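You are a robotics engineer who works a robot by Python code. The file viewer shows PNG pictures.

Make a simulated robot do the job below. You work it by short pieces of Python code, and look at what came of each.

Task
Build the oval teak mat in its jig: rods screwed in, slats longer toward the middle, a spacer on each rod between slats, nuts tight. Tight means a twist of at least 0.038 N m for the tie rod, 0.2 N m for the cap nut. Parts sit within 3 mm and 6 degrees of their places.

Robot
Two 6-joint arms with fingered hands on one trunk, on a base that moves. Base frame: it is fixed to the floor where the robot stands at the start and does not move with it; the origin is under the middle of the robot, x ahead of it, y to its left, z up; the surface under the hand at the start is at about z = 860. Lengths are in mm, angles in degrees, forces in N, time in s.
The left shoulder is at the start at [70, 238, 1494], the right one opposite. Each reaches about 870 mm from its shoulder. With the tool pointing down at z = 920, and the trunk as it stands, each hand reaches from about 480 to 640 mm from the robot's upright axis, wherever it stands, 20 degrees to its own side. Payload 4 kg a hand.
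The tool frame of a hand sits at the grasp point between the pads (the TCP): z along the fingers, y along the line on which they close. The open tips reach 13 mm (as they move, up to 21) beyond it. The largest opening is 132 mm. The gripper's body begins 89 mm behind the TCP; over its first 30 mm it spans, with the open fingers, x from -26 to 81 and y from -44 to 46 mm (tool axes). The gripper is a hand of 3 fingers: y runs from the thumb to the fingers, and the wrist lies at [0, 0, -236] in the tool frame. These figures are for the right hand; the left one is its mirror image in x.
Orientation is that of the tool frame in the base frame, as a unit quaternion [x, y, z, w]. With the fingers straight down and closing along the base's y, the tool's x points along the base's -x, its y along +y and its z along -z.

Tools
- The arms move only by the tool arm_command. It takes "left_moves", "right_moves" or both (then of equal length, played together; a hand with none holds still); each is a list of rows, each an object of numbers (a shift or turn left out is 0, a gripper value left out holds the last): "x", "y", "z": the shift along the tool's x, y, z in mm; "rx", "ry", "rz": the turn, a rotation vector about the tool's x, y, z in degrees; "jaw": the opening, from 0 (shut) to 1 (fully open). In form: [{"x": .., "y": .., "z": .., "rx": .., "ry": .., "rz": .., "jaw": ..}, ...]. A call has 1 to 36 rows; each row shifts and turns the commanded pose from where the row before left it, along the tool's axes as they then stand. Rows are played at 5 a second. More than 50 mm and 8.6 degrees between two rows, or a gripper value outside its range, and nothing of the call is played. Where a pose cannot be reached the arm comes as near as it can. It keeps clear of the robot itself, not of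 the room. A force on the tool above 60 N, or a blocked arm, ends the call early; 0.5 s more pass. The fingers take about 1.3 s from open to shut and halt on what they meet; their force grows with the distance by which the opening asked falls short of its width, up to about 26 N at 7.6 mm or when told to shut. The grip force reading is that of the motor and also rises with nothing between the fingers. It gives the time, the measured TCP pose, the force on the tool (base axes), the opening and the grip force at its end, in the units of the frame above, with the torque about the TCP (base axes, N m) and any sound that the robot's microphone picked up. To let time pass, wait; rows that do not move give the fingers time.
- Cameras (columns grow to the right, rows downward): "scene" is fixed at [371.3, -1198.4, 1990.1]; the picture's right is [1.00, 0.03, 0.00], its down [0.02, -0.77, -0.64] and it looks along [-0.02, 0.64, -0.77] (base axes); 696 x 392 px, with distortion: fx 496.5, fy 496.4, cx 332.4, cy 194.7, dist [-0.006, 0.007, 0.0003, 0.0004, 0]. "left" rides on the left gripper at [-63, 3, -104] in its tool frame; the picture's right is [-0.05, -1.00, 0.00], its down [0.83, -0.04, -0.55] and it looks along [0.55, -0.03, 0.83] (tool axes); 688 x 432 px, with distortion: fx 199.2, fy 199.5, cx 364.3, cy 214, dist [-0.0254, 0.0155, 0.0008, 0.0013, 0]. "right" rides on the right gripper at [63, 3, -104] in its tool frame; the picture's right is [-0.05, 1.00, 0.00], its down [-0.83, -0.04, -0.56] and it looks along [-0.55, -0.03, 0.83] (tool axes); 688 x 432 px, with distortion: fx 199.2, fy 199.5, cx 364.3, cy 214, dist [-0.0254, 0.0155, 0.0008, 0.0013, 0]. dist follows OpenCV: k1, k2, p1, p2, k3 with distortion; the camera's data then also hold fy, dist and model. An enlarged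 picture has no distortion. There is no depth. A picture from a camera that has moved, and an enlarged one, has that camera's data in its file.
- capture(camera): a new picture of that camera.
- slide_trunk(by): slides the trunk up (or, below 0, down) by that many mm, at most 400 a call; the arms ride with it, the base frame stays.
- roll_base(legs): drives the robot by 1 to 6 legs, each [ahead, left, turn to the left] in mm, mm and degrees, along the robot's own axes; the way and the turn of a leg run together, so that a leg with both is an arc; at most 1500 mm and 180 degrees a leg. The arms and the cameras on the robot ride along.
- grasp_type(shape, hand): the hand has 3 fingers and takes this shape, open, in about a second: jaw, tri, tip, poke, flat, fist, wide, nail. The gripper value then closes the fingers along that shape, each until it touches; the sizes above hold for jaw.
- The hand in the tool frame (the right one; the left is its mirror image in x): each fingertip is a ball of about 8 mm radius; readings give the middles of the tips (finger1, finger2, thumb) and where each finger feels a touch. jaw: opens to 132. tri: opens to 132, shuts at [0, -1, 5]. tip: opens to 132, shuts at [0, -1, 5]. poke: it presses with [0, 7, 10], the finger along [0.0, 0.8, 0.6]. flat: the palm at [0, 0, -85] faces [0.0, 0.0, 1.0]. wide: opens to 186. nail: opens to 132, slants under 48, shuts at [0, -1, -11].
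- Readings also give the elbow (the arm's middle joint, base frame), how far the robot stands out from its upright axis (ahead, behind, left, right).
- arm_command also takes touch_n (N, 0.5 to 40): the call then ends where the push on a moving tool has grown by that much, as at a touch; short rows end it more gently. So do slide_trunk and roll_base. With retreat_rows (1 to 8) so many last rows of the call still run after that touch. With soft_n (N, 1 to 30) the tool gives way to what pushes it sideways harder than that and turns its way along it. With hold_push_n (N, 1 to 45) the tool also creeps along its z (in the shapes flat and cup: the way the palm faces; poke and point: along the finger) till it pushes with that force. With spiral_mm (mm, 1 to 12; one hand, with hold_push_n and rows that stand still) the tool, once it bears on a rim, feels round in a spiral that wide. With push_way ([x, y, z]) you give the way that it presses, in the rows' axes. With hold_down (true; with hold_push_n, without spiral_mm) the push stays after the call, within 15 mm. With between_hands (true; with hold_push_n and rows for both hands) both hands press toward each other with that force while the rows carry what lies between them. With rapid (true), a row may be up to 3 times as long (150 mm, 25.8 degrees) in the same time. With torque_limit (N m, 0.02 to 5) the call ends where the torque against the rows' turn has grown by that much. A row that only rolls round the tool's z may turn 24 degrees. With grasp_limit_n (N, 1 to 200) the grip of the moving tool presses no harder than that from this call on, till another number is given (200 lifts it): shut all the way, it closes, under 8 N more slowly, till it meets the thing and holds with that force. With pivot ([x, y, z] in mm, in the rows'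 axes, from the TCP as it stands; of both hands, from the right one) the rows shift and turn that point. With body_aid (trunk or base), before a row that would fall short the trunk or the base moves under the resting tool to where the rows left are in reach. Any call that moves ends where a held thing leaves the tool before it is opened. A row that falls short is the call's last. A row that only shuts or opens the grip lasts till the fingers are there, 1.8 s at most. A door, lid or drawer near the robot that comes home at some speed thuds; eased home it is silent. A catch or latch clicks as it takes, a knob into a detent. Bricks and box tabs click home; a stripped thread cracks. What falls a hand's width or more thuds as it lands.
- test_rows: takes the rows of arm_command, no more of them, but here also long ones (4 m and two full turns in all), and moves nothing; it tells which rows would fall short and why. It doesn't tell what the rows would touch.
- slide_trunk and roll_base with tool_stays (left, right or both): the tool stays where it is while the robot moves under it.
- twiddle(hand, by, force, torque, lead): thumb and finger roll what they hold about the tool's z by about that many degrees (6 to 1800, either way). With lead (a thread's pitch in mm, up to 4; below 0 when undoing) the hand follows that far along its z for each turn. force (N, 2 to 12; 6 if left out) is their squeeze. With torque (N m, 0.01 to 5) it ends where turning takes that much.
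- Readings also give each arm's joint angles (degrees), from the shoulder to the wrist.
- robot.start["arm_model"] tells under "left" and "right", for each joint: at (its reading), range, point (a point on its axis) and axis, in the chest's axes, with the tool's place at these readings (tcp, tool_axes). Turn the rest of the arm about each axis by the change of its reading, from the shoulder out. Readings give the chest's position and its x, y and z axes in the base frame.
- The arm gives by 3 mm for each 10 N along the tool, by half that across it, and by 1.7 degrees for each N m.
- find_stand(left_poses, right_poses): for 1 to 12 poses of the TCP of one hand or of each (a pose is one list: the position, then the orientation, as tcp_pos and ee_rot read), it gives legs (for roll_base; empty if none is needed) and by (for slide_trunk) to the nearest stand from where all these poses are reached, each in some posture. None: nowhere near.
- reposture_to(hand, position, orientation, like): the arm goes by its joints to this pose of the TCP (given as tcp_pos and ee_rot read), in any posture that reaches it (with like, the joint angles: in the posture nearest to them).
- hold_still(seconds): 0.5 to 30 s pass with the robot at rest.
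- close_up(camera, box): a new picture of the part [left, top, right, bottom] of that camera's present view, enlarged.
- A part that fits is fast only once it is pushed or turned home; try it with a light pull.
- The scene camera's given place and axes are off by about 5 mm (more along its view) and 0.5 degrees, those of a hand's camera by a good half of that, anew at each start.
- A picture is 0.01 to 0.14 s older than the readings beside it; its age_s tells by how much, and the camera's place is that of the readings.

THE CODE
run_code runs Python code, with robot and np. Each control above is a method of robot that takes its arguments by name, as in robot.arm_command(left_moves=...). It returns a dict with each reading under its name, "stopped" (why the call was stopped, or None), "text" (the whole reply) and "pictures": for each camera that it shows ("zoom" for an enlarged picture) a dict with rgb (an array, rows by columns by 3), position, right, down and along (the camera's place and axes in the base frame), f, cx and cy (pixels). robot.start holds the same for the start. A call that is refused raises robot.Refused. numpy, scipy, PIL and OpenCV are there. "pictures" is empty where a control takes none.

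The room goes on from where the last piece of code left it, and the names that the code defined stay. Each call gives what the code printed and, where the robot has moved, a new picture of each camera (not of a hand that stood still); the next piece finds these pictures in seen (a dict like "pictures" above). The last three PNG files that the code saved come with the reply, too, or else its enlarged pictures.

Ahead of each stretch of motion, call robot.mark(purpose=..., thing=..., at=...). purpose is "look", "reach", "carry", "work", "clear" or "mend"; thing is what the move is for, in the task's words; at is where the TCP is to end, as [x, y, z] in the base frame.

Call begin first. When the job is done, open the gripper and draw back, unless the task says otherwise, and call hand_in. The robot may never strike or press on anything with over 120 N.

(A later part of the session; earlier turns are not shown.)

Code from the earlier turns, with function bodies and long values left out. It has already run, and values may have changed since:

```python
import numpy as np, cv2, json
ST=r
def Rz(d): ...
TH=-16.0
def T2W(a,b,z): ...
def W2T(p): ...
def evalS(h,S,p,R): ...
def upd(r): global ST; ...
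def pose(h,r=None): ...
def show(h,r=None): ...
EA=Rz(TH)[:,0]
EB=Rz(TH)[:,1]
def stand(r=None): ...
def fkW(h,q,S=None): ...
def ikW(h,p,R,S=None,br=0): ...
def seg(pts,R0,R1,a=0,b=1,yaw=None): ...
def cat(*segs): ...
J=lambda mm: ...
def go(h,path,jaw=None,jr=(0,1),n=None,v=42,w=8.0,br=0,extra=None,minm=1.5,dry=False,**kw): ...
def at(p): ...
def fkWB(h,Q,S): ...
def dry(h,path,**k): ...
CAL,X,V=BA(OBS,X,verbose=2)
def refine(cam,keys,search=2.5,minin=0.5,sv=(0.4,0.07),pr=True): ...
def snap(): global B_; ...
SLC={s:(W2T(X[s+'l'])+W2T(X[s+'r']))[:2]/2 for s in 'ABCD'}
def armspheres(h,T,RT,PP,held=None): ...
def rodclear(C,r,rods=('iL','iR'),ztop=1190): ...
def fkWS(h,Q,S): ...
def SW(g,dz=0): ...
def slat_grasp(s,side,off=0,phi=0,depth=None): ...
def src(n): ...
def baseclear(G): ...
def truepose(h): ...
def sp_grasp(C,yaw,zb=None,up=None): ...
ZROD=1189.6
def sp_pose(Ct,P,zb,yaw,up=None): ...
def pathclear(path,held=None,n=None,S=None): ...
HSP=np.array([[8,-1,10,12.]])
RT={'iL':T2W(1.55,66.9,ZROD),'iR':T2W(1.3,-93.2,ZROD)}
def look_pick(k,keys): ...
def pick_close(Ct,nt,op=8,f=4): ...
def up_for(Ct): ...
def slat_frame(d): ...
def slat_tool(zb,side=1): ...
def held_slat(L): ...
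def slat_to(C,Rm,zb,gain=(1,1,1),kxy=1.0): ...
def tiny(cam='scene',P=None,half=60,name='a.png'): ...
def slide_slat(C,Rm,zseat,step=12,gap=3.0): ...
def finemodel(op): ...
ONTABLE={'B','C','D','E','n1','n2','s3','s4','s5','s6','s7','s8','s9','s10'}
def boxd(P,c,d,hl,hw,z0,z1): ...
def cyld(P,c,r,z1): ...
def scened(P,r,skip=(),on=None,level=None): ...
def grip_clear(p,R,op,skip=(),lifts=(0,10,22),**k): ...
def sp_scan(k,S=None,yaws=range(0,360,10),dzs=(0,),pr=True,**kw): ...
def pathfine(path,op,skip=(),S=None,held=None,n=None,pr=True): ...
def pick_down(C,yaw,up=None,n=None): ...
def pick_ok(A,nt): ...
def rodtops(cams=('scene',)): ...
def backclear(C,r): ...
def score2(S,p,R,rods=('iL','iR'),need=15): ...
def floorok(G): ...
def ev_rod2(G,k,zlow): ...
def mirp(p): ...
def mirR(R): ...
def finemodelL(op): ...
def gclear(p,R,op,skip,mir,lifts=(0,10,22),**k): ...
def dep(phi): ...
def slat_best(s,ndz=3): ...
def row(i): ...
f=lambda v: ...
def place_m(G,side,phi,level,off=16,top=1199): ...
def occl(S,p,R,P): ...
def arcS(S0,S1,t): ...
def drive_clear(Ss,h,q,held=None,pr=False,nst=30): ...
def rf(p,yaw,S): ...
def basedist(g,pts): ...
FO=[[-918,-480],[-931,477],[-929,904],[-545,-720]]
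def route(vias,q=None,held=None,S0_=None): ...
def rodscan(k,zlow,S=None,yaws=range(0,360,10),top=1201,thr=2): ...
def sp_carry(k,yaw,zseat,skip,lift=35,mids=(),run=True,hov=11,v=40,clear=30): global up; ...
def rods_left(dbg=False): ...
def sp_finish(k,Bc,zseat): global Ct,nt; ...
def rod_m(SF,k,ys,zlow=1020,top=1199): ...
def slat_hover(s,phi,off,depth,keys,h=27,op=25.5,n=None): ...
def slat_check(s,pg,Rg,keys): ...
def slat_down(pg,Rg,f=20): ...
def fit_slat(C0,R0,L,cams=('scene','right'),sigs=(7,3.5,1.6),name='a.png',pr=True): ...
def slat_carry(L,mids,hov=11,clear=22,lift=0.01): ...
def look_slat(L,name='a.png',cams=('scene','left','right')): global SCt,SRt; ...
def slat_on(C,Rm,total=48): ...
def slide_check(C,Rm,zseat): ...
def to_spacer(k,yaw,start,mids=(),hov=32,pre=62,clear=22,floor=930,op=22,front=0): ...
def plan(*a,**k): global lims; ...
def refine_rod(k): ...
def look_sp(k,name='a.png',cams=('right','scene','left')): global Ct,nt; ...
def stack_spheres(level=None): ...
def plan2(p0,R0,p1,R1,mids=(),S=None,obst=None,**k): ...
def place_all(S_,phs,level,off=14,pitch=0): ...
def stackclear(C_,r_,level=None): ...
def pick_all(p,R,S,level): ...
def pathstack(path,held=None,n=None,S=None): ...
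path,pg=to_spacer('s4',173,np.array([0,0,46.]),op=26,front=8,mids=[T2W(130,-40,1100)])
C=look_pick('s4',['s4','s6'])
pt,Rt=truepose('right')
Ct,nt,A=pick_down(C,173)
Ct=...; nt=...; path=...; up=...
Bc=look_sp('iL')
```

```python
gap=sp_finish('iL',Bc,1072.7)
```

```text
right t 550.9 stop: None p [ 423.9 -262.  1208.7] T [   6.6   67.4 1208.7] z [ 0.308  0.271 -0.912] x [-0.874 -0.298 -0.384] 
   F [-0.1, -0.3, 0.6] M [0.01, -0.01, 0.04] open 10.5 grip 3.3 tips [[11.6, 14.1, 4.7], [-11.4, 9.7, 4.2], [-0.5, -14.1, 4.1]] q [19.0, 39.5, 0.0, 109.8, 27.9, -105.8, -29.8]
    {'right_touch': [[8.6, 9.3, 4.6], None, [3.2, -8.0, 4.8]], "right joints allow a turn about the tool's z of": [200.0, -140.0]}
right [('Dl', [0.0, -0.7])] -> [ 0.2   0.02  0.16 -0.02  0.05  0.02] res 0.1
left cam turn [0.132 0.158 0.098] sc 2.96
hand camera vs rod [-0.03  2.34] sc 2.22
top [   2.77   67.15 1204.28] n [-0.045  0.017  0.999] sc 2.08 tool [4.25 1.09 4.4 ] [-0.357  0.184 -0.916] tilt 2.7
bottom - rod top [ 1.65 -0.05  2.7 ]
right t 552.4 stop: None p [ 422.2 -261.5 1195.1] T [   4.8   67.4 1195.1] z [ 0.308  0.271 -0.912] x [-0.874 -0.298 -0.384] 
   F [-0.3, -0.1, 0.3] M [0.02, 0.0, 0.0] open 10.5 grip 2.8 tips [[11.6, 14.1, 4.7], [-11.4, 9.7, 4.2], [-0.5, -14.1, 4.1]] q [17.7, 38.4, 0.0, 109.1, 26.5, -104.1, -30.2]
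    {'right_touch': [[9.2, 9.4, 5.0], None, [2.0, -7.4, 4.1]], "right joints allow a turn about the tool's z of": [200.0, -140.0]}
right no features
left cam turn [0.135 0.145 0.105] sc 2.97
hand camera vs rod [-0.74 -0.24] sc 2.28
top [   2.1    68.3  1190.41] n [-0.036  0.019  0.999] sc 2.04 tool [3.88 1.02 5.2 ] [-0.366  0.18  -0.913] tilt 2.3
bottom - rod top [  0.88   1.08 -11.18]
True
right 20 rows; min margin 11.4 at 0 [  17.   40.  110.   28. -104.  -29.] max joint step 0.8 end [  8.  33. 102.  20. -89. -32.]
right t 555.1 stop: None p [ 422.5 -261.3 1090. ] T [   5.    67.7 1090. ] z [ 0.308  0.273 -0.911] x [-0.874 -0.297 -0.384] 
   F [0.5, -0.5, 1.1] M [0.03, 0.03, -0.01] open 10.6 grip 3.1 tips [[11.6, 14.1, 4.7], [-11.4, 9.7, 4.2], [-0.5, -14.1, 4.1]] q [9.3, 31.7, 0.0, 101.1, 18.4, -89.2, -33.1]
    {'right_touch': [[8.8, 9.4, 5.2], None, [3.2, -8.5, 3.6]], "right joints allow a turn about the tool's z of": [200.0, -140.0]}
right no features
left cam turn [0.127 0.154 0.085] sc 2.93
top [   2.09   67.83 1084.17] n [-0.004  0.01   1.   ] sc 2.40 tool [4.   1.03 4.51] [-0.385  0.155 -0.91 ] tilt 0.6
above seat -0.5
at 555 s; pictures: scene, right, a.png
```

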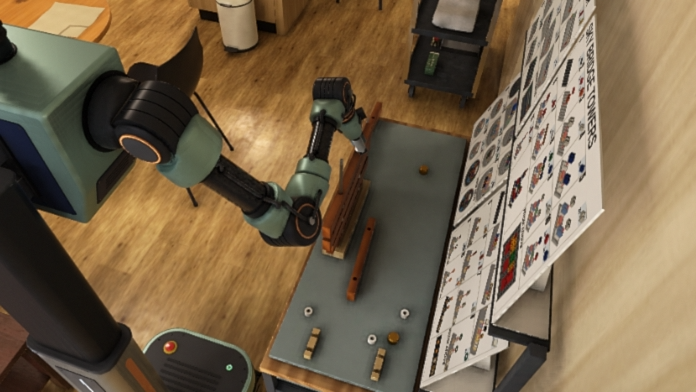

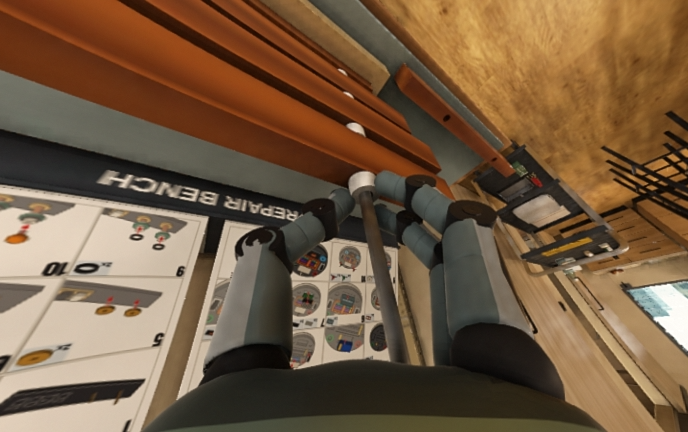

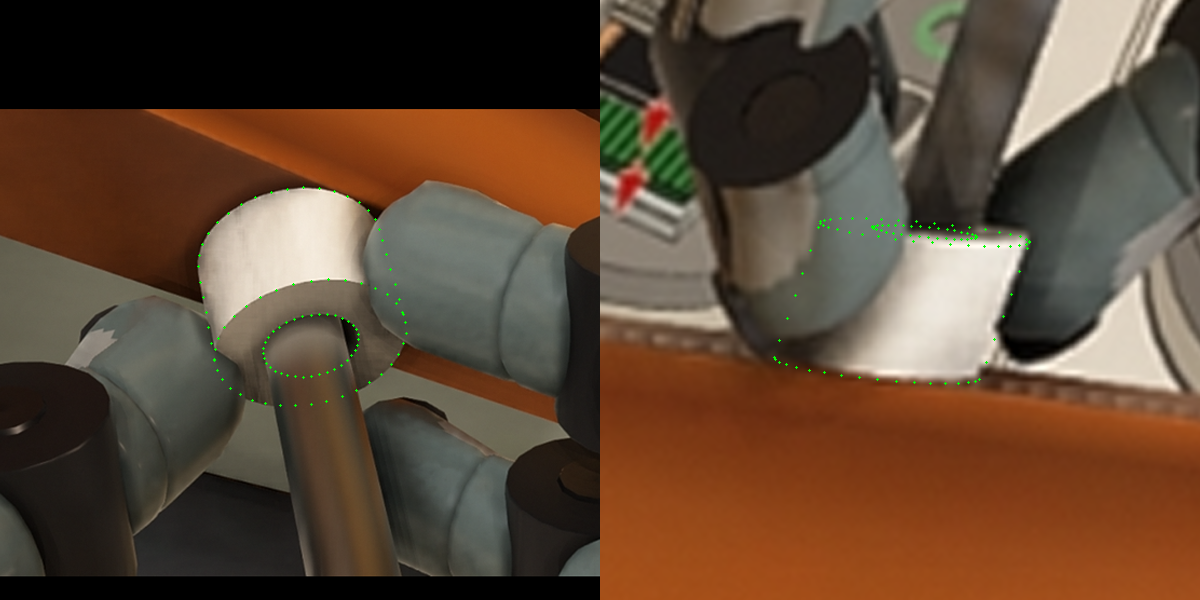

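```python
SA=stand(); SB_=SA+[0,0,-13.5,0]
sp_scan('s9',S=SB_,yaws=range(160,260,10))
p0,R0=pose('right'); st=-R0[:,2]*30+np.r_[R0[:2,0],0]*22
for yaw in(175,232):
    pg,Rg=sp_grasp(X['s9'],yaw); qh=ikW('right',pg+[0,0,62]-EA*25,Rg,SB_)[0]; Ph,Rh=fkW('right',qh,SA); print(yaw,W2T(Ph).round(),qh.round(),drive_clear([SA,SB_],'right',qh).round(),pick_all(Ph,Rh,SA,3))
```

```text
160 clear 19.8 rack0 [24.3]
170 clear 14.7 rack0 [21.7]
180 clear 9.5 rack0 [19.4]
190 clear 5.0 rack0 [17.3]
200 clear 3.6 rack0 [15.6]
210 clear 4.9 rack0 [14.2]
220 clear 8.7 rack0 [13.3]
230 clear 13.9 rack0 [12.9]
240 clear 19.6 rack0 [13.1]
250 clear 26.4 rack0 [13.9]
175 [ -68. -230.  951.] [-49.  25. 125.  -6. -63.  -3.] [115. 282.  43.  94.   1.] (np.float64(17.1), 56, 115)
232 [ -71. -228.  951.] [-60.  56. 121.  17. -31. -40.] [132. 242.  33.  94.   1.] (np.float64(5.9), 33, 132)
at 555 s; pictures: none, as the robot has not moved
```

```python
yaw=171; pg,Rg=sp_grasp(X['s9'],yaw); qh=ikW('right',pg+[0,0,52]-EA*18,Rg,SB_)[0]; Ph,Rh=fkW('right',qh,SA); print(W2T(Ph).round(),drive_clear([SA,SB_],'right',qh).round(),pick_all(Ph,Rh,SA,3))
def mkpath():
    p0,R0=pose('right'); pa=p0+st
    return cat(seg([p0,pa],R0,R0),plan2(pa,R0,Ph,Rh,[T2W(-100,-80,1050)],clear=28,floor=925))
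path=mkpath(); ps=pathclear(path); pathfine(path,22); pathstack(path); assert dry('right',path)
robot.mark(purpose='clear',thing='spacer',at=at(pose('right')[0]))
r=upd(robot.arm_command(right_moves=[{'jaw':J(22)}])); show('right')
tiny('right',pose('right')[0],80)
```

```text
[ -61. -229.  941.] [108. 274.  36.  94.   1.] (np.float64(18.9), 49, 108)
   plan len 341 rot 16 floor 20.3 back 307 obst 27.9 zmax 1117 m 16.1 cost 8.1
   plan len 340 rot 30 floor 19.3 back 307 obst 28.0 zmax 1117 m 10.0 cost 8.1
right 12 rows; min margin 10.1 at 3 [   0.   19.  118.   -1. -105.  -30.] max joint step 11.0 end [-47.  24. 123.  -6. -64.  -0.]
rod clear [ -9.  15.  44.  38.  42.  47.  53.  60.  69.  86. 100. 108.]
tcp [[-3, 60, 1100], [-42, 16, 1103], [-66, -45, 1068], [-67, -104, 1023], [-68, -166, 982], [-63, -219, 948]]
stack:6 stack:13 stack:22 stack:29 stack:25 stack:24 stack:24 stack:26 stack:29 stack:32 stack:35 stack:37 stack:39 stack:40 stack:41 stack:41 stack:42 stack:42 stack:42 stack:42 stack:42 stack:42 stack:41 stack:41 stack:42 stack:45 stack:45 stack:46 stack:48 stack:49
stack clear [13. 31. 31. 33. 36. 39. 39. 39. 39. 46. 50. 49.]
every row is in reach
right t 556.1 stop: None p [ 422.5 -261.4 1089.6] T [   5.1   67.6 1089.6] z [ 0.308  0.271 -0.912] x [-0.874 -0.298 -0.384] 
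   F [-0.4, -1.3, 0.7] M [0.0, 0.0, 0.0] open 20.7 grip 0.1 tips [[11.4, 19.3, 4.8], [-11.9, 15.8, 5.6], [-0.2, -20.2, 4.1]] q [9.3, 31.8, 0.0, 101.1, 18.4, -89.2, -33.1]
    {'left_mean force': [-0.2, -0.12, -0.24], 'right_mean force': [0.01, 0.02, 0.56], "right joints allow a turn about the tool's z of": [200.0, -140.0]}
at 556 s; pictures: scene, right, a.png
```

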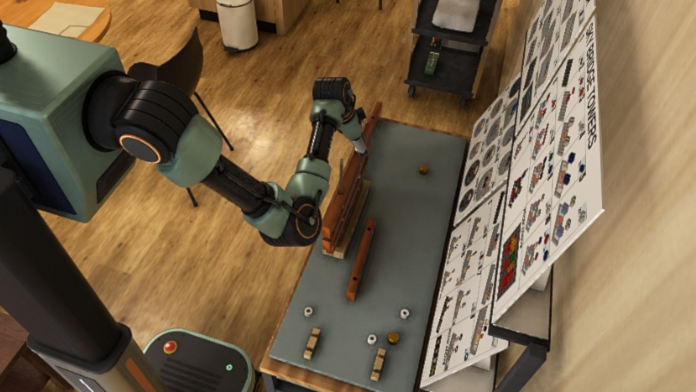

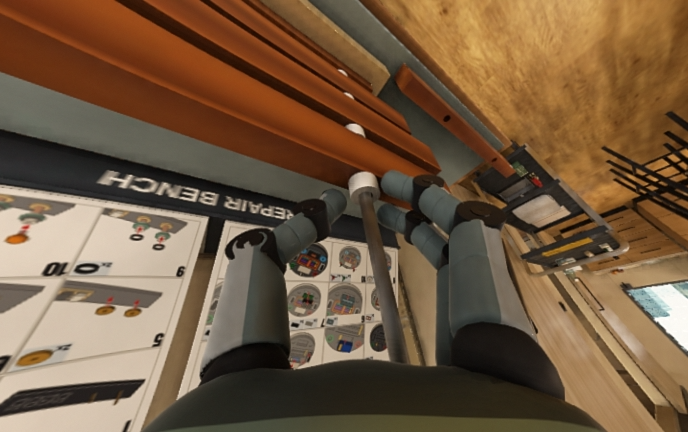

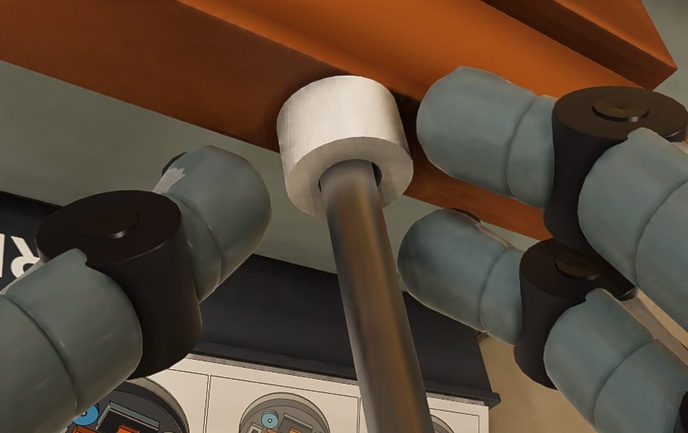

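```python
snap(); pt,Rt=truepose('right')
def tipclear(d,k):
    p0,R0=pose('right'); out=[]
    for t in ST['right_fingertips']:
        P_=np.array([p0+R0@np.array(t)+d*u for u in np.linspace(0,1,30)]); out.append(round(float((np.linalg.norm(P_[:,:2]-RT[k][:2],axis=1)-12).min()),1))
    return out
print(tipclear(st,'iL'))
if min(tipclear(st,'iL'))>1.5:
    path=mkpath(); assert dry('right',path)
    robot.mark(purpose='reach',thing='spacer',at=at(pg))
    r=go('right',path,v=32); assert r['stopped'] is None and pose('right')[0][2]>Ph[2]-5
    r=upd(robot.roll_base(legs=[[0,0,-13.5]])); S=stand(); print(r['stopped'],r.get('cut short'),W2T(np.r_[S[:2],0]).round(1),S[2]-TH,S[3]); show('right')
    C=look_pick('s9',['s9','s7','s6','Dr']); pt,Rt=truepose('right'); print(W2T(pt),W2T(pg))
    rodscan('iR',1072,top=1201,yaws=range(200,240,4),thr=0)
```

```text
[7.6, 0.6, 9.4]
at 556 s; pictures: none, as the robot has not moved
```

```python
p0,R0=pose('right'); yh=np.r_[R0[:2,1],0]; yh/=np.linalg.norm(yh)
for u in(0,4,8,12,16): print(u,tipclear(st+yh*u,'iL'))
st=st+yh*10
if min(tipclear(st,'iL'))>2.5:
    path=mkpath(); pathfine(path,22); assert dry('right',path)
    robot.mark(purpose='reach',thing='spacer',at=at(pg))
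    r=go('right',path,v=32); assert r['stopped'] is None and pose('right')[0][2]>Ph[2]-5
    r=upd(robot.roll_base(legs=[[0,0,-13.5]])); S=stand(); print(r['stopped'],r.get('cut short'),W2T(np.r_[S[:2],0]).round(1),S[2]-TH,S[3]); show('right')
    C=look_pick('s9',['s9','s7','s6','Dr']); pt,Rt=truepose('right'); print(W2T(pt),W2T(pg))
    rodscan('iR',1072,top=1201,yaws=range(200,240,4),thr=0)
```

```text
0 [7.6, 0.6, 9.4]
4 [7.6, 2.7, 8.9]
8 [7.6, 4.5, 8.0]
12 [7.6, 6.0, 6.9]
16 [7.6, 7.2, 5.7]
   plan len 344 rot 19 floor 20.0 back 314 obst 28.0 zmax 1117 m 17.1 cost 8.2
   plan len 344 rot 26 floor 19.4 back 314 obst 28.0 zmax 1117 m 9.6 cost 8.2
stack:6 stack:12 stack:21 stack:29 stack:27 stack:26 stack:26 stack:28 stack:31 stack:34 stack:36 stack:38 stack:40 stack:41 stack:42 stack:42 stack:42 stack:42 stack:42 stack:42 stack:42 stack:42 stack:42 stack:42 stack:42 stack:46 stack:46 stack:46 stack:48 stack:49
every row is in reach
right 15 rows; min margin 9.6 at 4 [   1.   20.  116.    2. -105.  -29.] max joint step 6.9 end [-47.  24. 123.  -6. -64.  -0.]
right t 560.2 stop: None p [ 276.5 -528.2  940.2] T [ -61.7 -229.1  940.2] z [ 0.362  0.183 -0.914] x [-0.922 -0.074 -0.38 ] 
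   F [0.4, -0.2, -0.6] M [0.04, -0.02, -0.01] open 21.7 grip 0.1 tips [[11.4, 19.3, 4.8], [-11.5, 17.6, 4.6], [-0.2, -20.2, 4.1]] q [-45.9, 23.5, 0.0, 122.5, -6.1, -64.0, -1.7]
    {"right joints allow a turn about the tool's z of": [170.0, -170.0]}
   err [-0.4  0.  -1.1] [0.08 0.03 0.12]
None None [-440.5 -461.8    0. ] 76.0 -2.300000000000182
right t 561.6 stop: None p [ 292.9 -632.2  941. ] T [ -17.3 -324.5  941. ] z [ 0.394  0.095 -0.914] x [-0.914  0.145 -0.379] 
   F [0.4, -0.4, -0.2] M [0.04, 0.01, 0.0] open 21.7 grip 0.1 tips [[11.4, 19.3, 4.8], [-11.5, 17.6, 4.6], [-0.2, -20.2, 4.1]] q [-45.8, 23.5, 0.0, 122.6, -6.1, -64.1, -1.7]
right [('s9', [-2.1, -0.1]), ('s7', [-1.9, -0.0]), ('s6', [-1.9, -0.1])] -> [-0.12  1.24  1.26  0.03 -0.01  0.01] res 1.4
s9 [  -3.81 -323.89  884.51] [-0.23 -0.    9.51  4.69 11.88] 3.25
[ -16.83478443 -323.69774552  940.33346986] [   0.27939807 -324.0485123   889.28635918]
   iR 200 0.5 [  11.   34.  131.   28. -114.  -33.] occl [34.]
   iR 204 3.3 [  10.   37.  131.   33. -112.  -34.] occl [27.]
   iR 208 6.2 [   9.   40.  131.   37. -109.  -36.] occl [19.]
   iR 212 9.3 [   8.   43.  130.   41. -106.  -38.] occl [12.]
   iR 216 12.4 [   7.   46.  130.   44. -103.  -40.] occl [6.]
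   iR 220 14.5 [  7.  49. 129.  48. -99. -42.] occl [-1.]
   iR 224 15.1 [  6.  52. 129.  51. -96. -45.] occl [-7.]
   iR 228 13.9 [  5.  54. 128.  54. -94. -48.] occl [-13.]
   iR 232 12.8 [  5.  56. 127.  57. -91. -52.] occl [-19.]
   iR 236 11.8 [  4.  58. 127.  60. -89. -56.] occl [-24.]
at 562 s; pictures: scene, right, left, a.png
```

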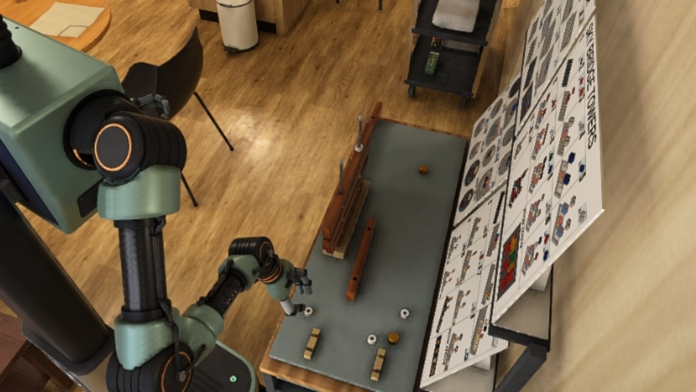

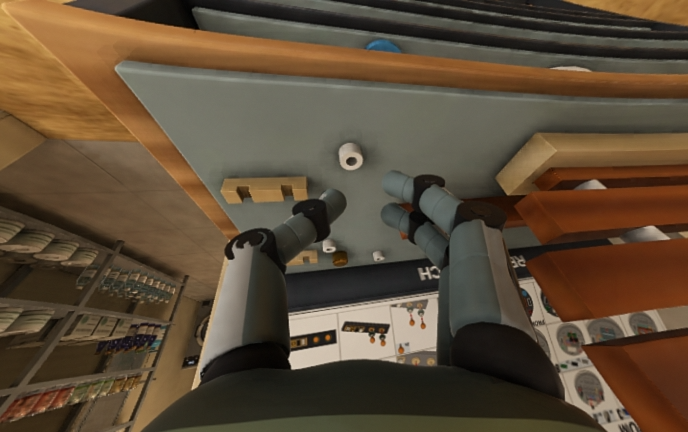

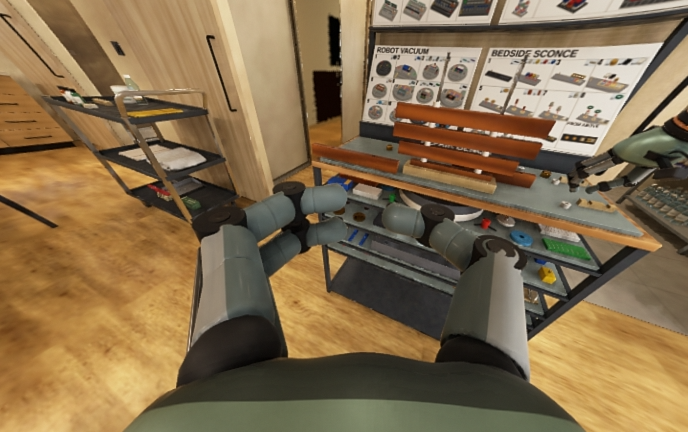

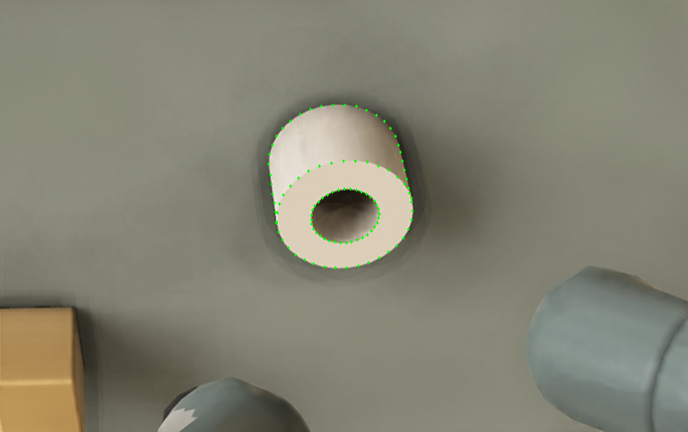

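```python
Ct,nt,A=pick_down(C+[0,0,0.2],171,n=8)
if pick_ok(A,nt):
    Ct,nt=pick_close(Ct,nt); ONTABLE.discard('s9')
    path=sp_carry('iR',211,1072.7,(),lift=28,mids=[T2W(-70,-220,1080)],clear=30); pathstack(path,HSP)
```

```text
right 8 rows; min margin 20.0 at 0 [-46.  24. 122.  -6. -63.  -1.] max joint step 2.0 end [-42.  21. 111.  -6. -56.  -3.]
right t 563.6 stop: None p [ 308.5 -635.6  890.2] T [  -1.4 -323.5  890.2] z [ 0.396  0.093 -0.914] x [-0.913  0.143 -0.381] 
   F [0.9, -1.9, 3.4] M [-0.1, -0.01, 0.01] open 22.1 grip 0.0 tips [[11.4, 19.3, 4.8], [-11.5, 17.6, 4.6], [-0.2, -20.2, 4.1]] q [-41.5, 21.5, 0.0, 111.0, -6.4, -56.4, -3.6]
    {'left_mean force': [-0.12, 0.04, 0.18], 'right_mean force': [0.76, -0.92, 4.01], 'right_touch': [None, None, [4.5, -21.5, 14.0]], "right joints allow a turn about the tool's z of": [170.0, -160.0]}
top [  -4.77 -324.45  884.29] n [-0.  0.  1.] sc 3.18 tool [ 5.92 -0.25  4.26] [-0.38   0.14  -0.914] tilt 0.0
grip point in tool [ 6.5  -0.46  5.63] off [ 0.5  -0.46  1.03] high by 1.19 F [0.76, -0.92, 4.01]
right t 565.1 stop: None p [ 308.6 -637.   888.6] T [  -0.9 -324.8  888.6] z [ 0.394  0.093 -0.914] x [-0.914  0.145 -0.379] 
   F [0.3, -1.4, 2.2] M [-0.01, -0.01, 0.02] open 12.0 grip 4.1 tips [[12.2, 14.7, 5.0], [-11.8, 11.3, 4.0], [0.3, -14.3, 4.4]] q [-41.6, 21.5, 0.0, 110.9, -6.3, -56.2, -3.4]
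    {'left_mean force': [0.06, 0.04, -0.03], 'right_mean force': [0.05, -1.26, 3.45], 'right_touch': [[9.9, 10.0, 7.7], None, [3.4, -11.3, 7.9]], "right joints allow a turn about the tool's z of": [170.0, -160.0]}
top [  -4.92 -323.43  884.03] n [-0.021  0.031  0.999] sc 2.58 tool [4.99 0.63 3.88] [-0.362  0.175 -0.915] tilt 2.1
  tip height over top -1.2  from axis 15.8
  tip height over top 7.8  from axis 18.3
  tip height over top -1.4  from axis 15.6
up [-0.391  0.146 -0.909] off 2.4 deg
   plan len 437 rot 56 floor 38.5 back 219 obst 28.6 zmax 1228 m 5.0 cost 10.5
   plan len 435 rot 57 floor 38.4 back 215 obst 28.5 zmax 1229 m 5.0 cost 10.4
right 14 rows; min margin 5.0 at 9 [  -3.   64.  139.   57. -106.  -12.] max joint step 12.2 end [   7.   44.  131.   40. -105.  -36.]
rod clear [174. 170. 162. 154. 142. 123. 102.  83.  70.  59.  52.  30.   8.  -0.]
tcp [[-1, -325, 904], [-3, -316, 971], [-14, -297, 1044], [-9, -256, 1107], [0, -217, 1172], [3, -165, 1225], [4, -103, 1223]]
rack0:18 rack0:23 rack0:34 rack0:47 rack0:62 stack:60 stack:57 stack:53 stack:50 stack:45 stack:42 stack:40 stack:38 stack:36 stack:38 stack:42 stack:51 stack:63 stack:75 stack:88 stack:101 stack:114 stack:126 stack:135 stack:140 stack:141 stack:140 stack:136 stack:133 stack:131
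every row is in reach
right 20 rows; min margin 10.2 at 0 [   7.   44.  131.   40. -105.  -36.] max joint step 1.0 end [ -6.  31. 121.  24. -88. -48.]
stack clear [ 72.  64.  56.  48.  39.  29.  38.  54.  78. 107. 128. 131. 126. 121.]
at 565 s; pictures: scene, right, a.png
```

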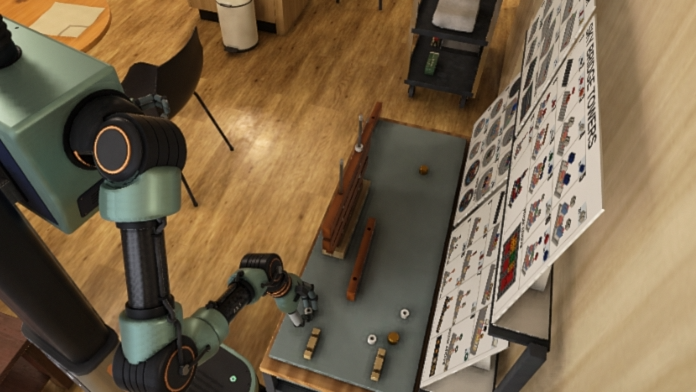

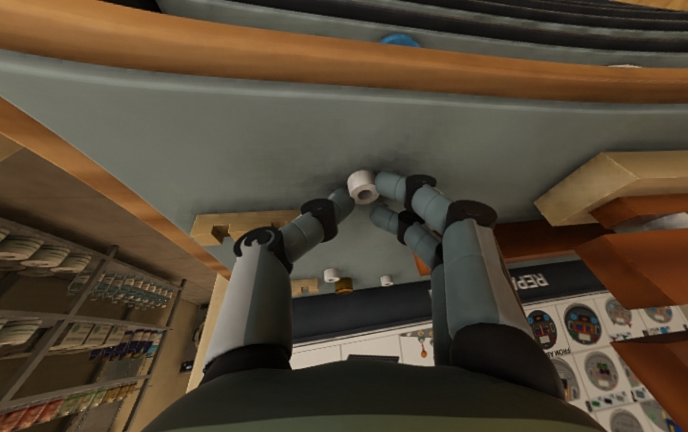

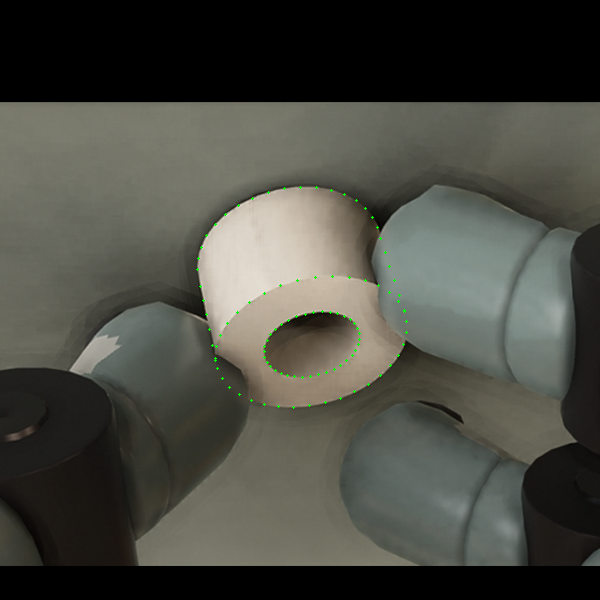

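```python
go('right',path,v=36,extra=[{}])
KS=['s6','s7','Dr','Dl']; KH=['Dr','s6','s7','Dl']
Bc=look_sp('iR')
```

```text
right 15 rows; min margin 5.0 at 6 [-28.  58. 139.  37. -96.  -3.] max joint step 11.2 end [   7.   44.  131.   40. -105.  -36.]
right t 569.5 stop: None p [ 378.4 -414.  1216.8] T [   4.7  -91.2 1216.8] z [ 0.249  0.334 -0.909] x [-0.788 -0.475 -0.391] 
   F [0.3, 0.8, -0.5] M [0.0, 0.04, 0.02] open 12.0 grip 2.6 tips [[11.7, 14.5, 4.9], [-11.8, 10.2, 3.6], [0.3, -14.3, 4.4]] q [7.7, 43.2, 0.0, 131.0, 39.8, -105.0, -36.6]
    {'right_touch': [[9.4, 8.8, 5.2], None, [3.7, -7.8, 4.2]], "right joints allow a turn about the tool's z of": [210.0, -130.0]}
   err [ 0.2  0.4 -1.2] [-0.02 -0.02  0.08]
right [('s6', [-0.3, -0.1]), ('Dl', [-0.1, 0.4])] -> [-0.4  -0.32  0.3   0.02  0.05 -0.08] res 0.6
left cam turn [-0.01   0.061  0.09 ] sc 2.96
hand camera vs rod [-0.02  0.17] sc 2.30
top [   1.37  -93.72 1212.05] n [-0.07   0.008  0.998] sc 2.07 tool [4.79 0.38 4.23] [-0.352  0.203 -0.914] tilt 4.0
bottom - rod top [ 0.76 -0.76 10.48]
at 569 s; pictures: scene, right, a.png
```

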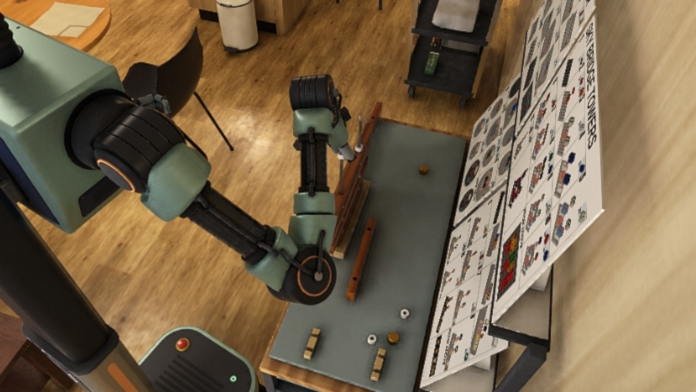

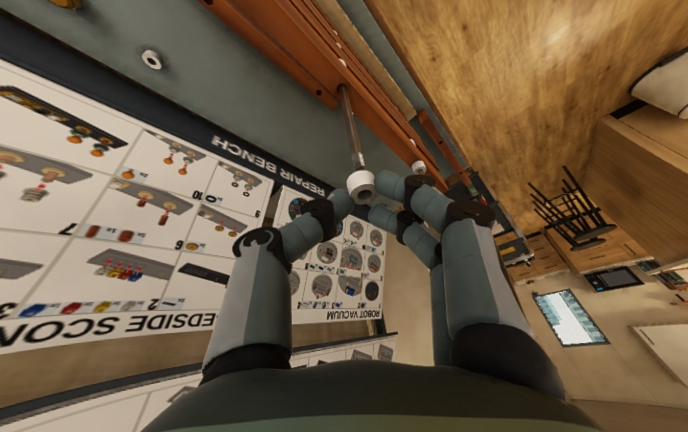

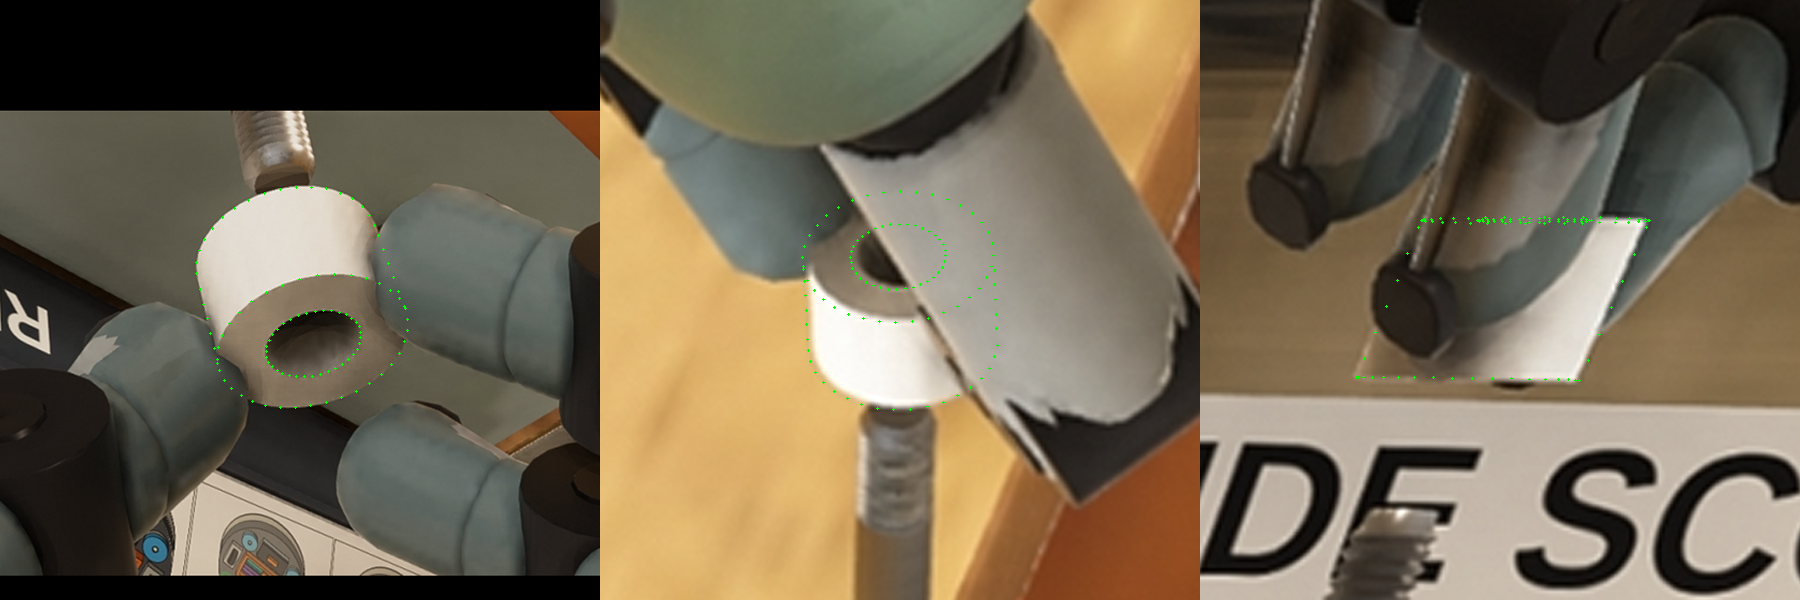

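```python
gap=sp_finish('iR',Bc,1072.7)
```

```text
right t 570.3 stop: None p [ 376.1 -411.6 1210.2] T [   1.9  -89.6 1210.2] z [ 0.249  0.334 -0.909] x [-0.788 -0.475 -0.391] 
   F [-0.1, -1.2, 0.4] M [-0.04, 0.01, 0.0] open 12.0 grip 3.3 tips [[11.7, 14.5, 4.9], [-11.8, 10.2, 3.6], [0.3, -14.3, 4.4]] q [6.9, 41.8, 0.0, 130.7, 38.2, -104.7, -37.6]
    {'right_touch': [[9.1, 9.3, 4.7], None, [3.0, -7.8, 4.5]], "right joints allow a turn about the tool's z of": [210.0, -130.0]}
right [('s6', [-1.4, 1.6]), ('Dl', [-1.1, 1.2])] -> [-0.53  0.1  -0.17  0.   -0.13 -0.08] res 0.2
left cam turn [-0.012  0.076  0.079] sc 2.97
hand camera vs rod [-0.42 -0.29] sc 1.81
top [  -0.15  -92.78 1204.7 ] n [-0.062  0.015  0.998] sc 1.99 tool [5.14 0.41 3.47] [-0.361  0.2   -0.911] tilt 3.7
bottom - rod top [-0.85  0.09  3.13]
right t 571.7 stop: None p [ 377.3 -413.4 1194.1] T [   3.5  -91.  1194.1] z [ 0.249  0.334 -0.909] x [-0.788 -0.475 -0.391] 
   F [0.3, -0.9, 0.6] M [-0.02, -0.02, -0.02] open 12.0 grip 3.2 tips [[11.7, 14.5, 4.9], [-11.8, 10.2, 3.6], [0.3, -14.3, 4.4]] q [4.8, 40.7, 0.0, 129.9, 36.1, -102.5, -38.8]
    {'right_touch': [[9.2, 8.2, 4.6], None, [3.0, -7.9, 4.0]], "right joints allow a turn about the tool's z of": [210.0, -130.0]}
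right [('s6', [-1.2, -0.6]), ('Dl', [-0.4, -1.0])] -> [ 0.48  0.6  -0.19 -0.05  0.04 -0.07] res 0.8
left cam turn [-0.015  0.065  0.085] sc 2.96
hand camera vs rod [-0.01  0.17] sc 2.25
top [   0.55  -92.41 1189.45] n [-0.062  0.01   0.998] sc 2.13 tool [5.18 0.37 3.46] [-0.357  0.198 -0.913] tilt 3.6
bottom - rod top [ -0.15   0.51 -12.12]
True
right 20 rows; min margin 12.6 at 0 [   4.   41.  130.   36. -102.  -39.] max joint step 0.8 end [ -6.  30. 121.  23. -88. -48.]
right t 574.6 stop: None p [ 378.  -413.  1090.5] T [   4.1  -90.4 1090.5] z [ 0.249  0.334 -0.909] x [-0.788 -0.475 -0.391] 
   F [0.6, 0.5, 0.2] M [0.02, 0.01, 0.02] open 12.0 grip 3.1 tips [[11.7, 14.5, 4.9], [-11.8, 10.2, 3.6], [0.3, -14.3, 4.4]] q [-5.4, 30.4, 0.0, 121.2, 23.3, -88.3, -48.2]
    {'right_touch': [[8.8, 9.3, 5.2], None, [3.4, -7.7, 3.8]], "right joints allow a turn about the tool's z of": [220.0, -120.0]}
left cam turn [-0.013  0.067  0.078] sc 2.69
top [   1.08  -92.67 1085.23] n [-0.057  0.014  0.998] sc 2.35 tool [5.08 0.29 3.68] [-0.363  0.196 -0.911] tilt 3.4
above seat 0.5
at 575 s; pictures: scene, right, a.png
```

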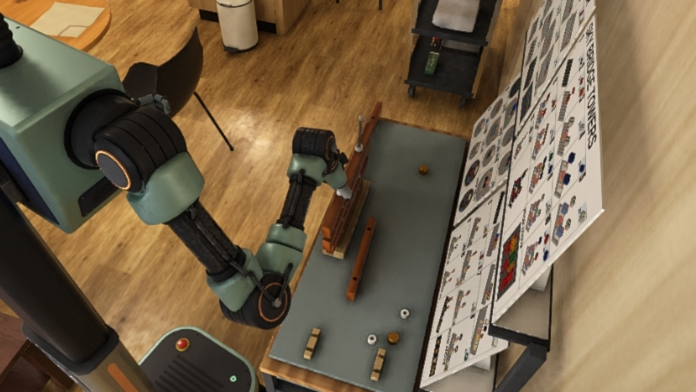

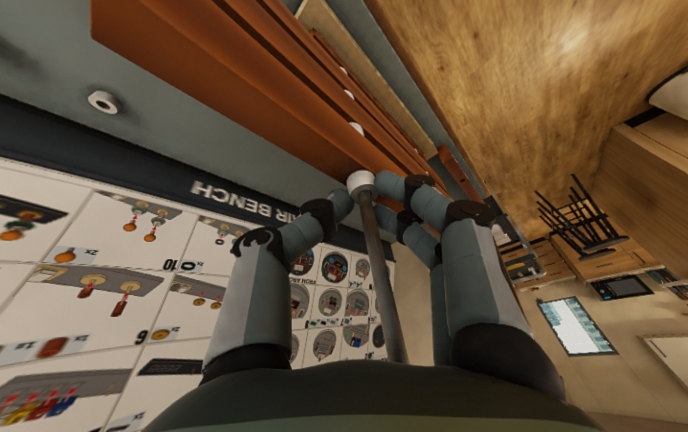

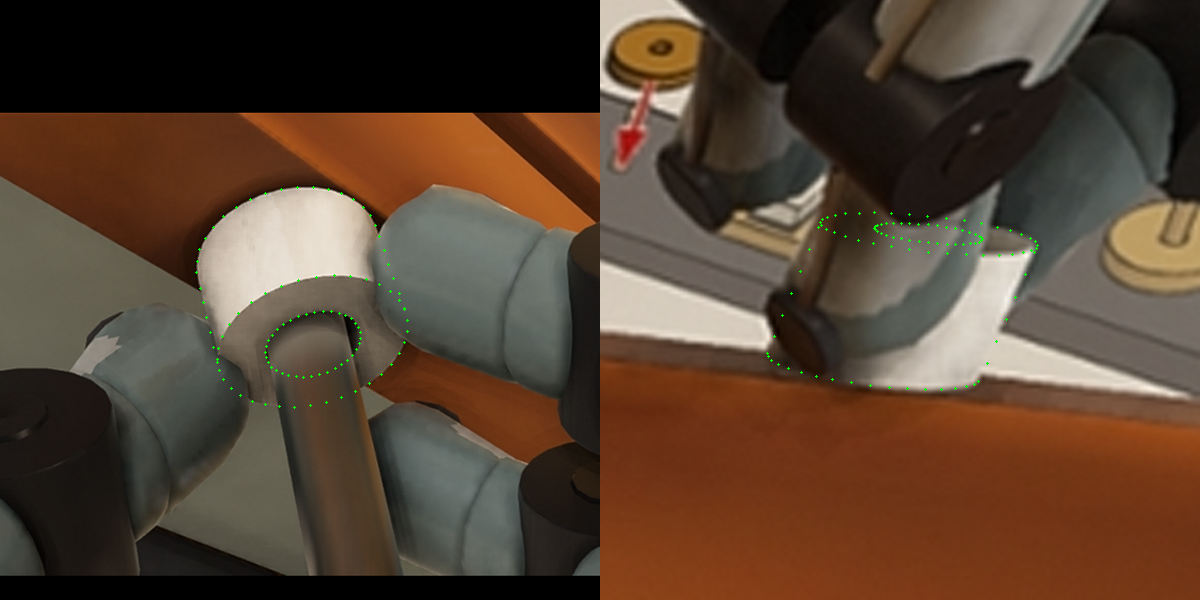

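```python
snap(); refine('scene',KS,pr=True); rods_left()
C,Rm=fit_slat(T2W(*SLC['E'],912.3),slat_frame(EB),328,cams=('scene','left'),sigs=(8,4,2,1.5),name='a.png')
print(W2T(C),Rz(-TH)@Rm[:,0])
print(src('baseclear'),src('basedist'),src('floorok'),FO)
```

```text
scene [('s6', [0.0, -0.1]), ('s7', [0.0, -0.0]), ('Dr', [0.0, 0.1]), ('Dl', [0.0, -0.1])] -> [-0.04  0.02  0.04  0.    0.   -0.  ] res 1.0
left cam turn [-0.012  0.065  0.079] sc 2.69
slat top centre [-33.49 303.57 914.  ] turn (about a,b,z) [-0.49 10.28 -0.78] moved [-0.43 -0.51  1.7   5.14  0.99 -1.7   0.  ] sc 2.10 5
[-33.48963143 303.57276796 914.00337682] [ 0.01399062  0.99985292 -0.00991993]
code107: def baseclear(G):
    # distance from base (rounded square half 235, corner r 90) to bench rectangle a>-75, -495<b<455
    G=np.atleast_2d(G); pts=np.r_[np.c_[np.full(40,-75.),np.linspace(-495,455,40)],np.c_[np.linspace(-75,400,20),np.full(20,455.)],np.c_[np.linspace(-75,400,20),np.full(20,-495.)]]
    d=pts[None]-G[:,None,:2]; c,s=np.cos(np.radians(G[:,2]))[:,None],np.sin(np.radians(G[:,2]))[:,None]
    x=np.abs(d[...,0]*c+d[...,1]*s)-175; y=np.abs(-d[...,0]*s+d[...,1]*c)-175
    return (np.hypot(np.maximum(x,0),np.maximum(y,0))+np.minimum(np.maximum(x,y),0)-60).min(1)
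 code176: def basedist(g,pts):
    d=np.array(pts,float)-g[:2]; c,s=np.cos(np.radians(g[2])),np.sin(np.radians(g[2])); x=np.abs(d[:,0]*c+d[:,1]*s)-175; y=np.abs(-d[:,0]*s+d[:,1]*c)-175
    return np.hypot(np.maximum(x,0),np.maximum(y,0))+np.minimum(np.maximum(x,y),0)-60
 code167: def floorok(G):
    c,s=np.cos(np.radians(G[:,2]))[:,None],np.sin(np.radians(G[:,2]))[:,None]; pts=np.array([[-545,-720],[-545,-850],[-545,-1000],[-700,-720],[-920,-470],[-920,-600],[-900,477],[-900,904],[-800,700.]])
    d=pts[None]-G[:,None,:2]; x=np.abs(d[...,0]*c+d[...,1]*s)-175; y=np.abs(-d[...,0]*s+d[...,1]*c)-175
    return (np.hypot(np.maximum(x,0),np.maximum(y,0))+np.minimum(np.maximum(x,y),0)-60).min(1)>10
 [[-918, -480], [-931, 477], [-929, 904], [-545, -720]]
at 575 s; pictures: a.png
```

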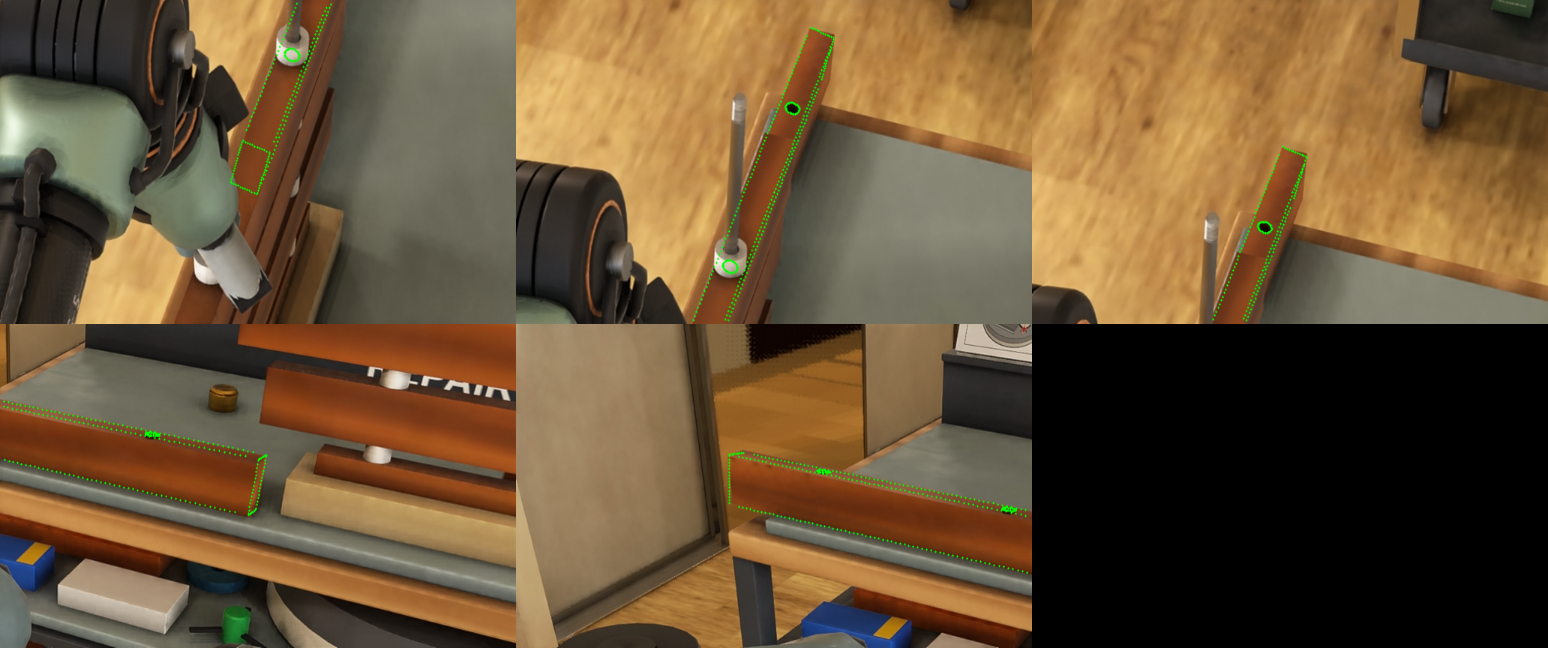

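```python
def score3(S,p,R,level=None,need=20,rods=('iL','iR')):
    q,m=evalS('right',S,p,R)[0]; out=m.copy(); k=m>-2; cl=np.full(len(S),-99.)
    if k.any():
        C,r=armspheres('right',*fkWS('right',q[k],S[k])); c=np.minimum(rodclear(C,r,rods).min(1) if rods else 999,stackclear(C,r,level).min(1)); bk=backclear(C[:,10:],r[10:]).min(1)
        out[k]=np.minimum(np.minimum(m[k],(c-need)/2+5),(bk-15)/2+5); cl[k]=c
    return out,cl
SB=stand(); gB=np.r_[W2T(np.r_[SB[:2],0])[:2],SB[2]-TH]; print(gB)
for ph in(-10,0):
  for psi in(70,76,83,90):
    for a0 in(-380,-440,-500):
        bs=np.arange(-250,101,50); G=np.array([[a0,b0,psi] for b0 in bs]); p,R=slat_grasp('E',1,13,ph,10)
        o,cl=score3(SW(G,-2.5),p,R); print(ph,psi,a0,o.round(),cl.round(),baseclear(G).min().round())
```

```text
[-440.4737687  -461.80038879   76.        ]
-10 70 -380 [-99.   3.   3.   6.   7.   6.   4.  -1.] [-99.  16.  17.  21.  23.  22.  17.   9.] 21.0
-10 70 -440 [-99. -99.  11.  11.  11.   8.   4.  -1.] [-99. -99.  31.  33.  31.  26.  19.   8.] 81.0
-10 70 -500 [-99. -99.   4.  17.  17.  14.  10.   4.] [-99. -99.  55.  49.  45.  39.  30.  19.] 141.0
-10 76 -380 [-99.  -2.  -2.  -2.  -4.  -7. -12. -17.] [-99.   6.   7.   5.   2.  -4. -13. -24.] 33.0
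-10 76 -440 [-99.   7.   6.   3.  -0.  -5. -11. -16.] [-99.  28.  22.  17.  10.   1. -11. -23.] 93.0
-10 76 -500 [-99. -99.  12.  12.   8.   2.  -4.  -9.] [-99. -99.  42.  35.  26.  15.   3.  -7.] 153.0
-10 83 -380 [ -2.  -8. -11. -14. -19. -23. -22. -14.] [  5.  -5. -11. -19. -28. -36. -34. -19.] 50.0
-10 83 -440 [-99.   2.  -3.  -8. -14. -20. -20.  -5.] [-99.  14.   4.  -7. -19. -30. -29.  -1.] 110.0
-10 83 -500 [-99.   6.   8.   2.  -5. -12. -11.   4.] [-99.  45.  27.  14.  -0. -14. -12.  18.] 170.0
-10 90 -380 [-10. -16. -22. -24. -18. -11.  -1.  13.] [-10. -22. -33. -37. -27. -12.   9.  37.] 70.0
-10 90 -440 [  3.  -6. -14. -20. -21. -10.   7.  14.] [ 17.  -3. -18. -31. -32. -10.  24.  63.] 130.0
-10 90 -500 [-99.   8.  -1. -10. -14.  -4.  13.  10.] [-99.  27.   7. -10. -17.   1.  38.  67.] 190.0
0 70 -380 [-99.   7.   3.   4.   5.   7.  11.  15.] [-99.  40.  49.  57.  58.  58.  58.  56.] 21.0
0 70 -440 [-99.   3.  11.  11.  13.  17.  21.  18.] [-99.  59.  61.  61.  60.  58.  57.  47.] 81.0
0 70 -500 [-99. -99.  12.  18.  21.  25.  25.  19.] [-99. -99.  71.  66.  63.  61.  60.  49.] 141.0
0 76 -380 [-99.  10.   9.  10.  12.  14.  11.   6.] [-99.  35.  39.  41.  41.  37.  31.  22.] 33.0
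0 76 -440 [-99.  12.  16.  18.  17.  13.   8.   1.] [-99.  51.  51.  48.  44.  36.  25.  12.] 93.0
0 76 -500 [-99.   4.  18.  24.  22.  17.  10.   3.] [-99.  71.  66.  61.  54.  43.  31.  16.] 153.0
0 83 -380 [  8.   7.   6.   3.   0.  -4.  -9. -14.] [ 27.  24.  21.  17.  10.   2.  -8. -18.] 50.0
0 83 -440 [  5.  15.  11.   7.   1.  -5. -12. -13.] [ 50.  40.  32.  24.  13.   0. -13. -16.] 110.0
0 83 -500 [-99.  13.  20.  14.   7.  -0.  -6.  -0.] [-99.  60.  50.  38.  25.  10.  -2.  10.] 170.0
0 90 -380 [  3.  -2.  -7. -12. -17. -21. -20.  -9.] [ 15.   6.  -3. -13. -24. -32. -29.  -9.] 70.0
0 90 -440 [ 12.   6.  -1.  -8. -15. -19.  -8.  10.] [ 35.  22.   8.  -6. -20. -27.  -5.  29.] 130.0
0 90 -500 [ 6. 17.  9.  0. -7. -7.  7. 12.] [65. 44. 27. 11. -5. -4. 23. 64.] 190.0
at 575 s; pictures: none, as the robot has not moved
```

```python
def drive2(Ss,q,held=None,nst=20,level=None):
    out=[]
    for A_,B2 in zip(Ss[:-1],Ss[1:]):
        for t in np.linspace(0,1,nst):
            S=arcS(A_,B2,t); C,r=armspheres('right',*fkWB('right',q[None],S),held); out.append([rodclear(C,r).min(),stackclear(C[0],r,level).min()])
    return np.min(out,0).round()
res=[]
for a0 in range(-520,-419,20):
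  for b0 in range(-220,-79,20):
    for psi in range(68,88,2):
        res.append((a0,b0,psi))
G=np.array(res,float); SS=SW(G,-2.5); p,R=slat_grasp('E',1,13,-11,10)
o,cl=score3(SS,p,R,need=22); o2,_=score3(SS,p+[0,0,50]-EA*60,R,need=22); o=np.minimum(o,o2)
for b0 in range(-220,-79,20):
    k=np.where(G[:,1]==b0)[0]; kk=k[np.argsort(-o[k])[:4]]; print([(G[i].astype(int).tolist(),round(o[i],1),round(cl[i])) for i in kk])
```

```text
[([-460, -220, 84], np.float64(6.9), 27), ([-480, -220, 86], np.float64(5.8), 34), ([-460, -220, 86], np.float64(4.7), 21), ([-440, -220, 82], np.float64(4.3), 21)]
[([-500, -200, 86], np.float64(8.7), 36), ([-480, -200, 84], np.float64(8.2), 28), ([-480, -200, 82], np.float64(7.6), 33), ([-460, -200, 80], np.float64(7.5), 27)]
[([-520, -180, 86], np.float64(10.5), 39), ([-500, -180, 82], np.float64(10.1), 36), ([-500, -180, 84], np.float64(9.8), 32), ([-480, -180, 80], np.float64(9.2), 30)]
[([-520, -160, 84], np.float64(11.8), 36), ([-520, -160, 82], np.float64(11.8), 40), ([-500, -160, 80], np.float64(11.3), 35), ([-500, -160, 78], np.float64(11.1), 39)]
[([-520, -140, 80], np.float64(13.6), 39), ([-500, -140, 76], np.float64(13.4), 39), ([-520, -140, 78], np.float64(12.7), 44), ([-480, -140, 72], np.float64(12.6), 38)]
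[([-520, -120, 76], np.float64(15.0), 44), ([-500, -120, 72], np.float64(14.3), 44), ([-500, -120, 74], np.float64(14.1), 40), ([-520, -120, 78], np.float64(13.6), 39)]
[([-520, -100, 74], np.float64(16.6), 45), ([-500, -100, 70], np.float64(16.4), 46), ([-520, -100, 72], np.float64(15.6), 50), ([-500, -100, 72], np.float64(15.1), 42)]
[([-520, -80, 72], np.float64(17.6), 47), ([-520, -80, 70], np.float64(17.5), 52), ([-500, -80, 70], np.float64(16.5), 45), ([-520, -80, 68], np.float64(15.9), 56)]
at 575 s; pictures: none, as the robot has not moved
```

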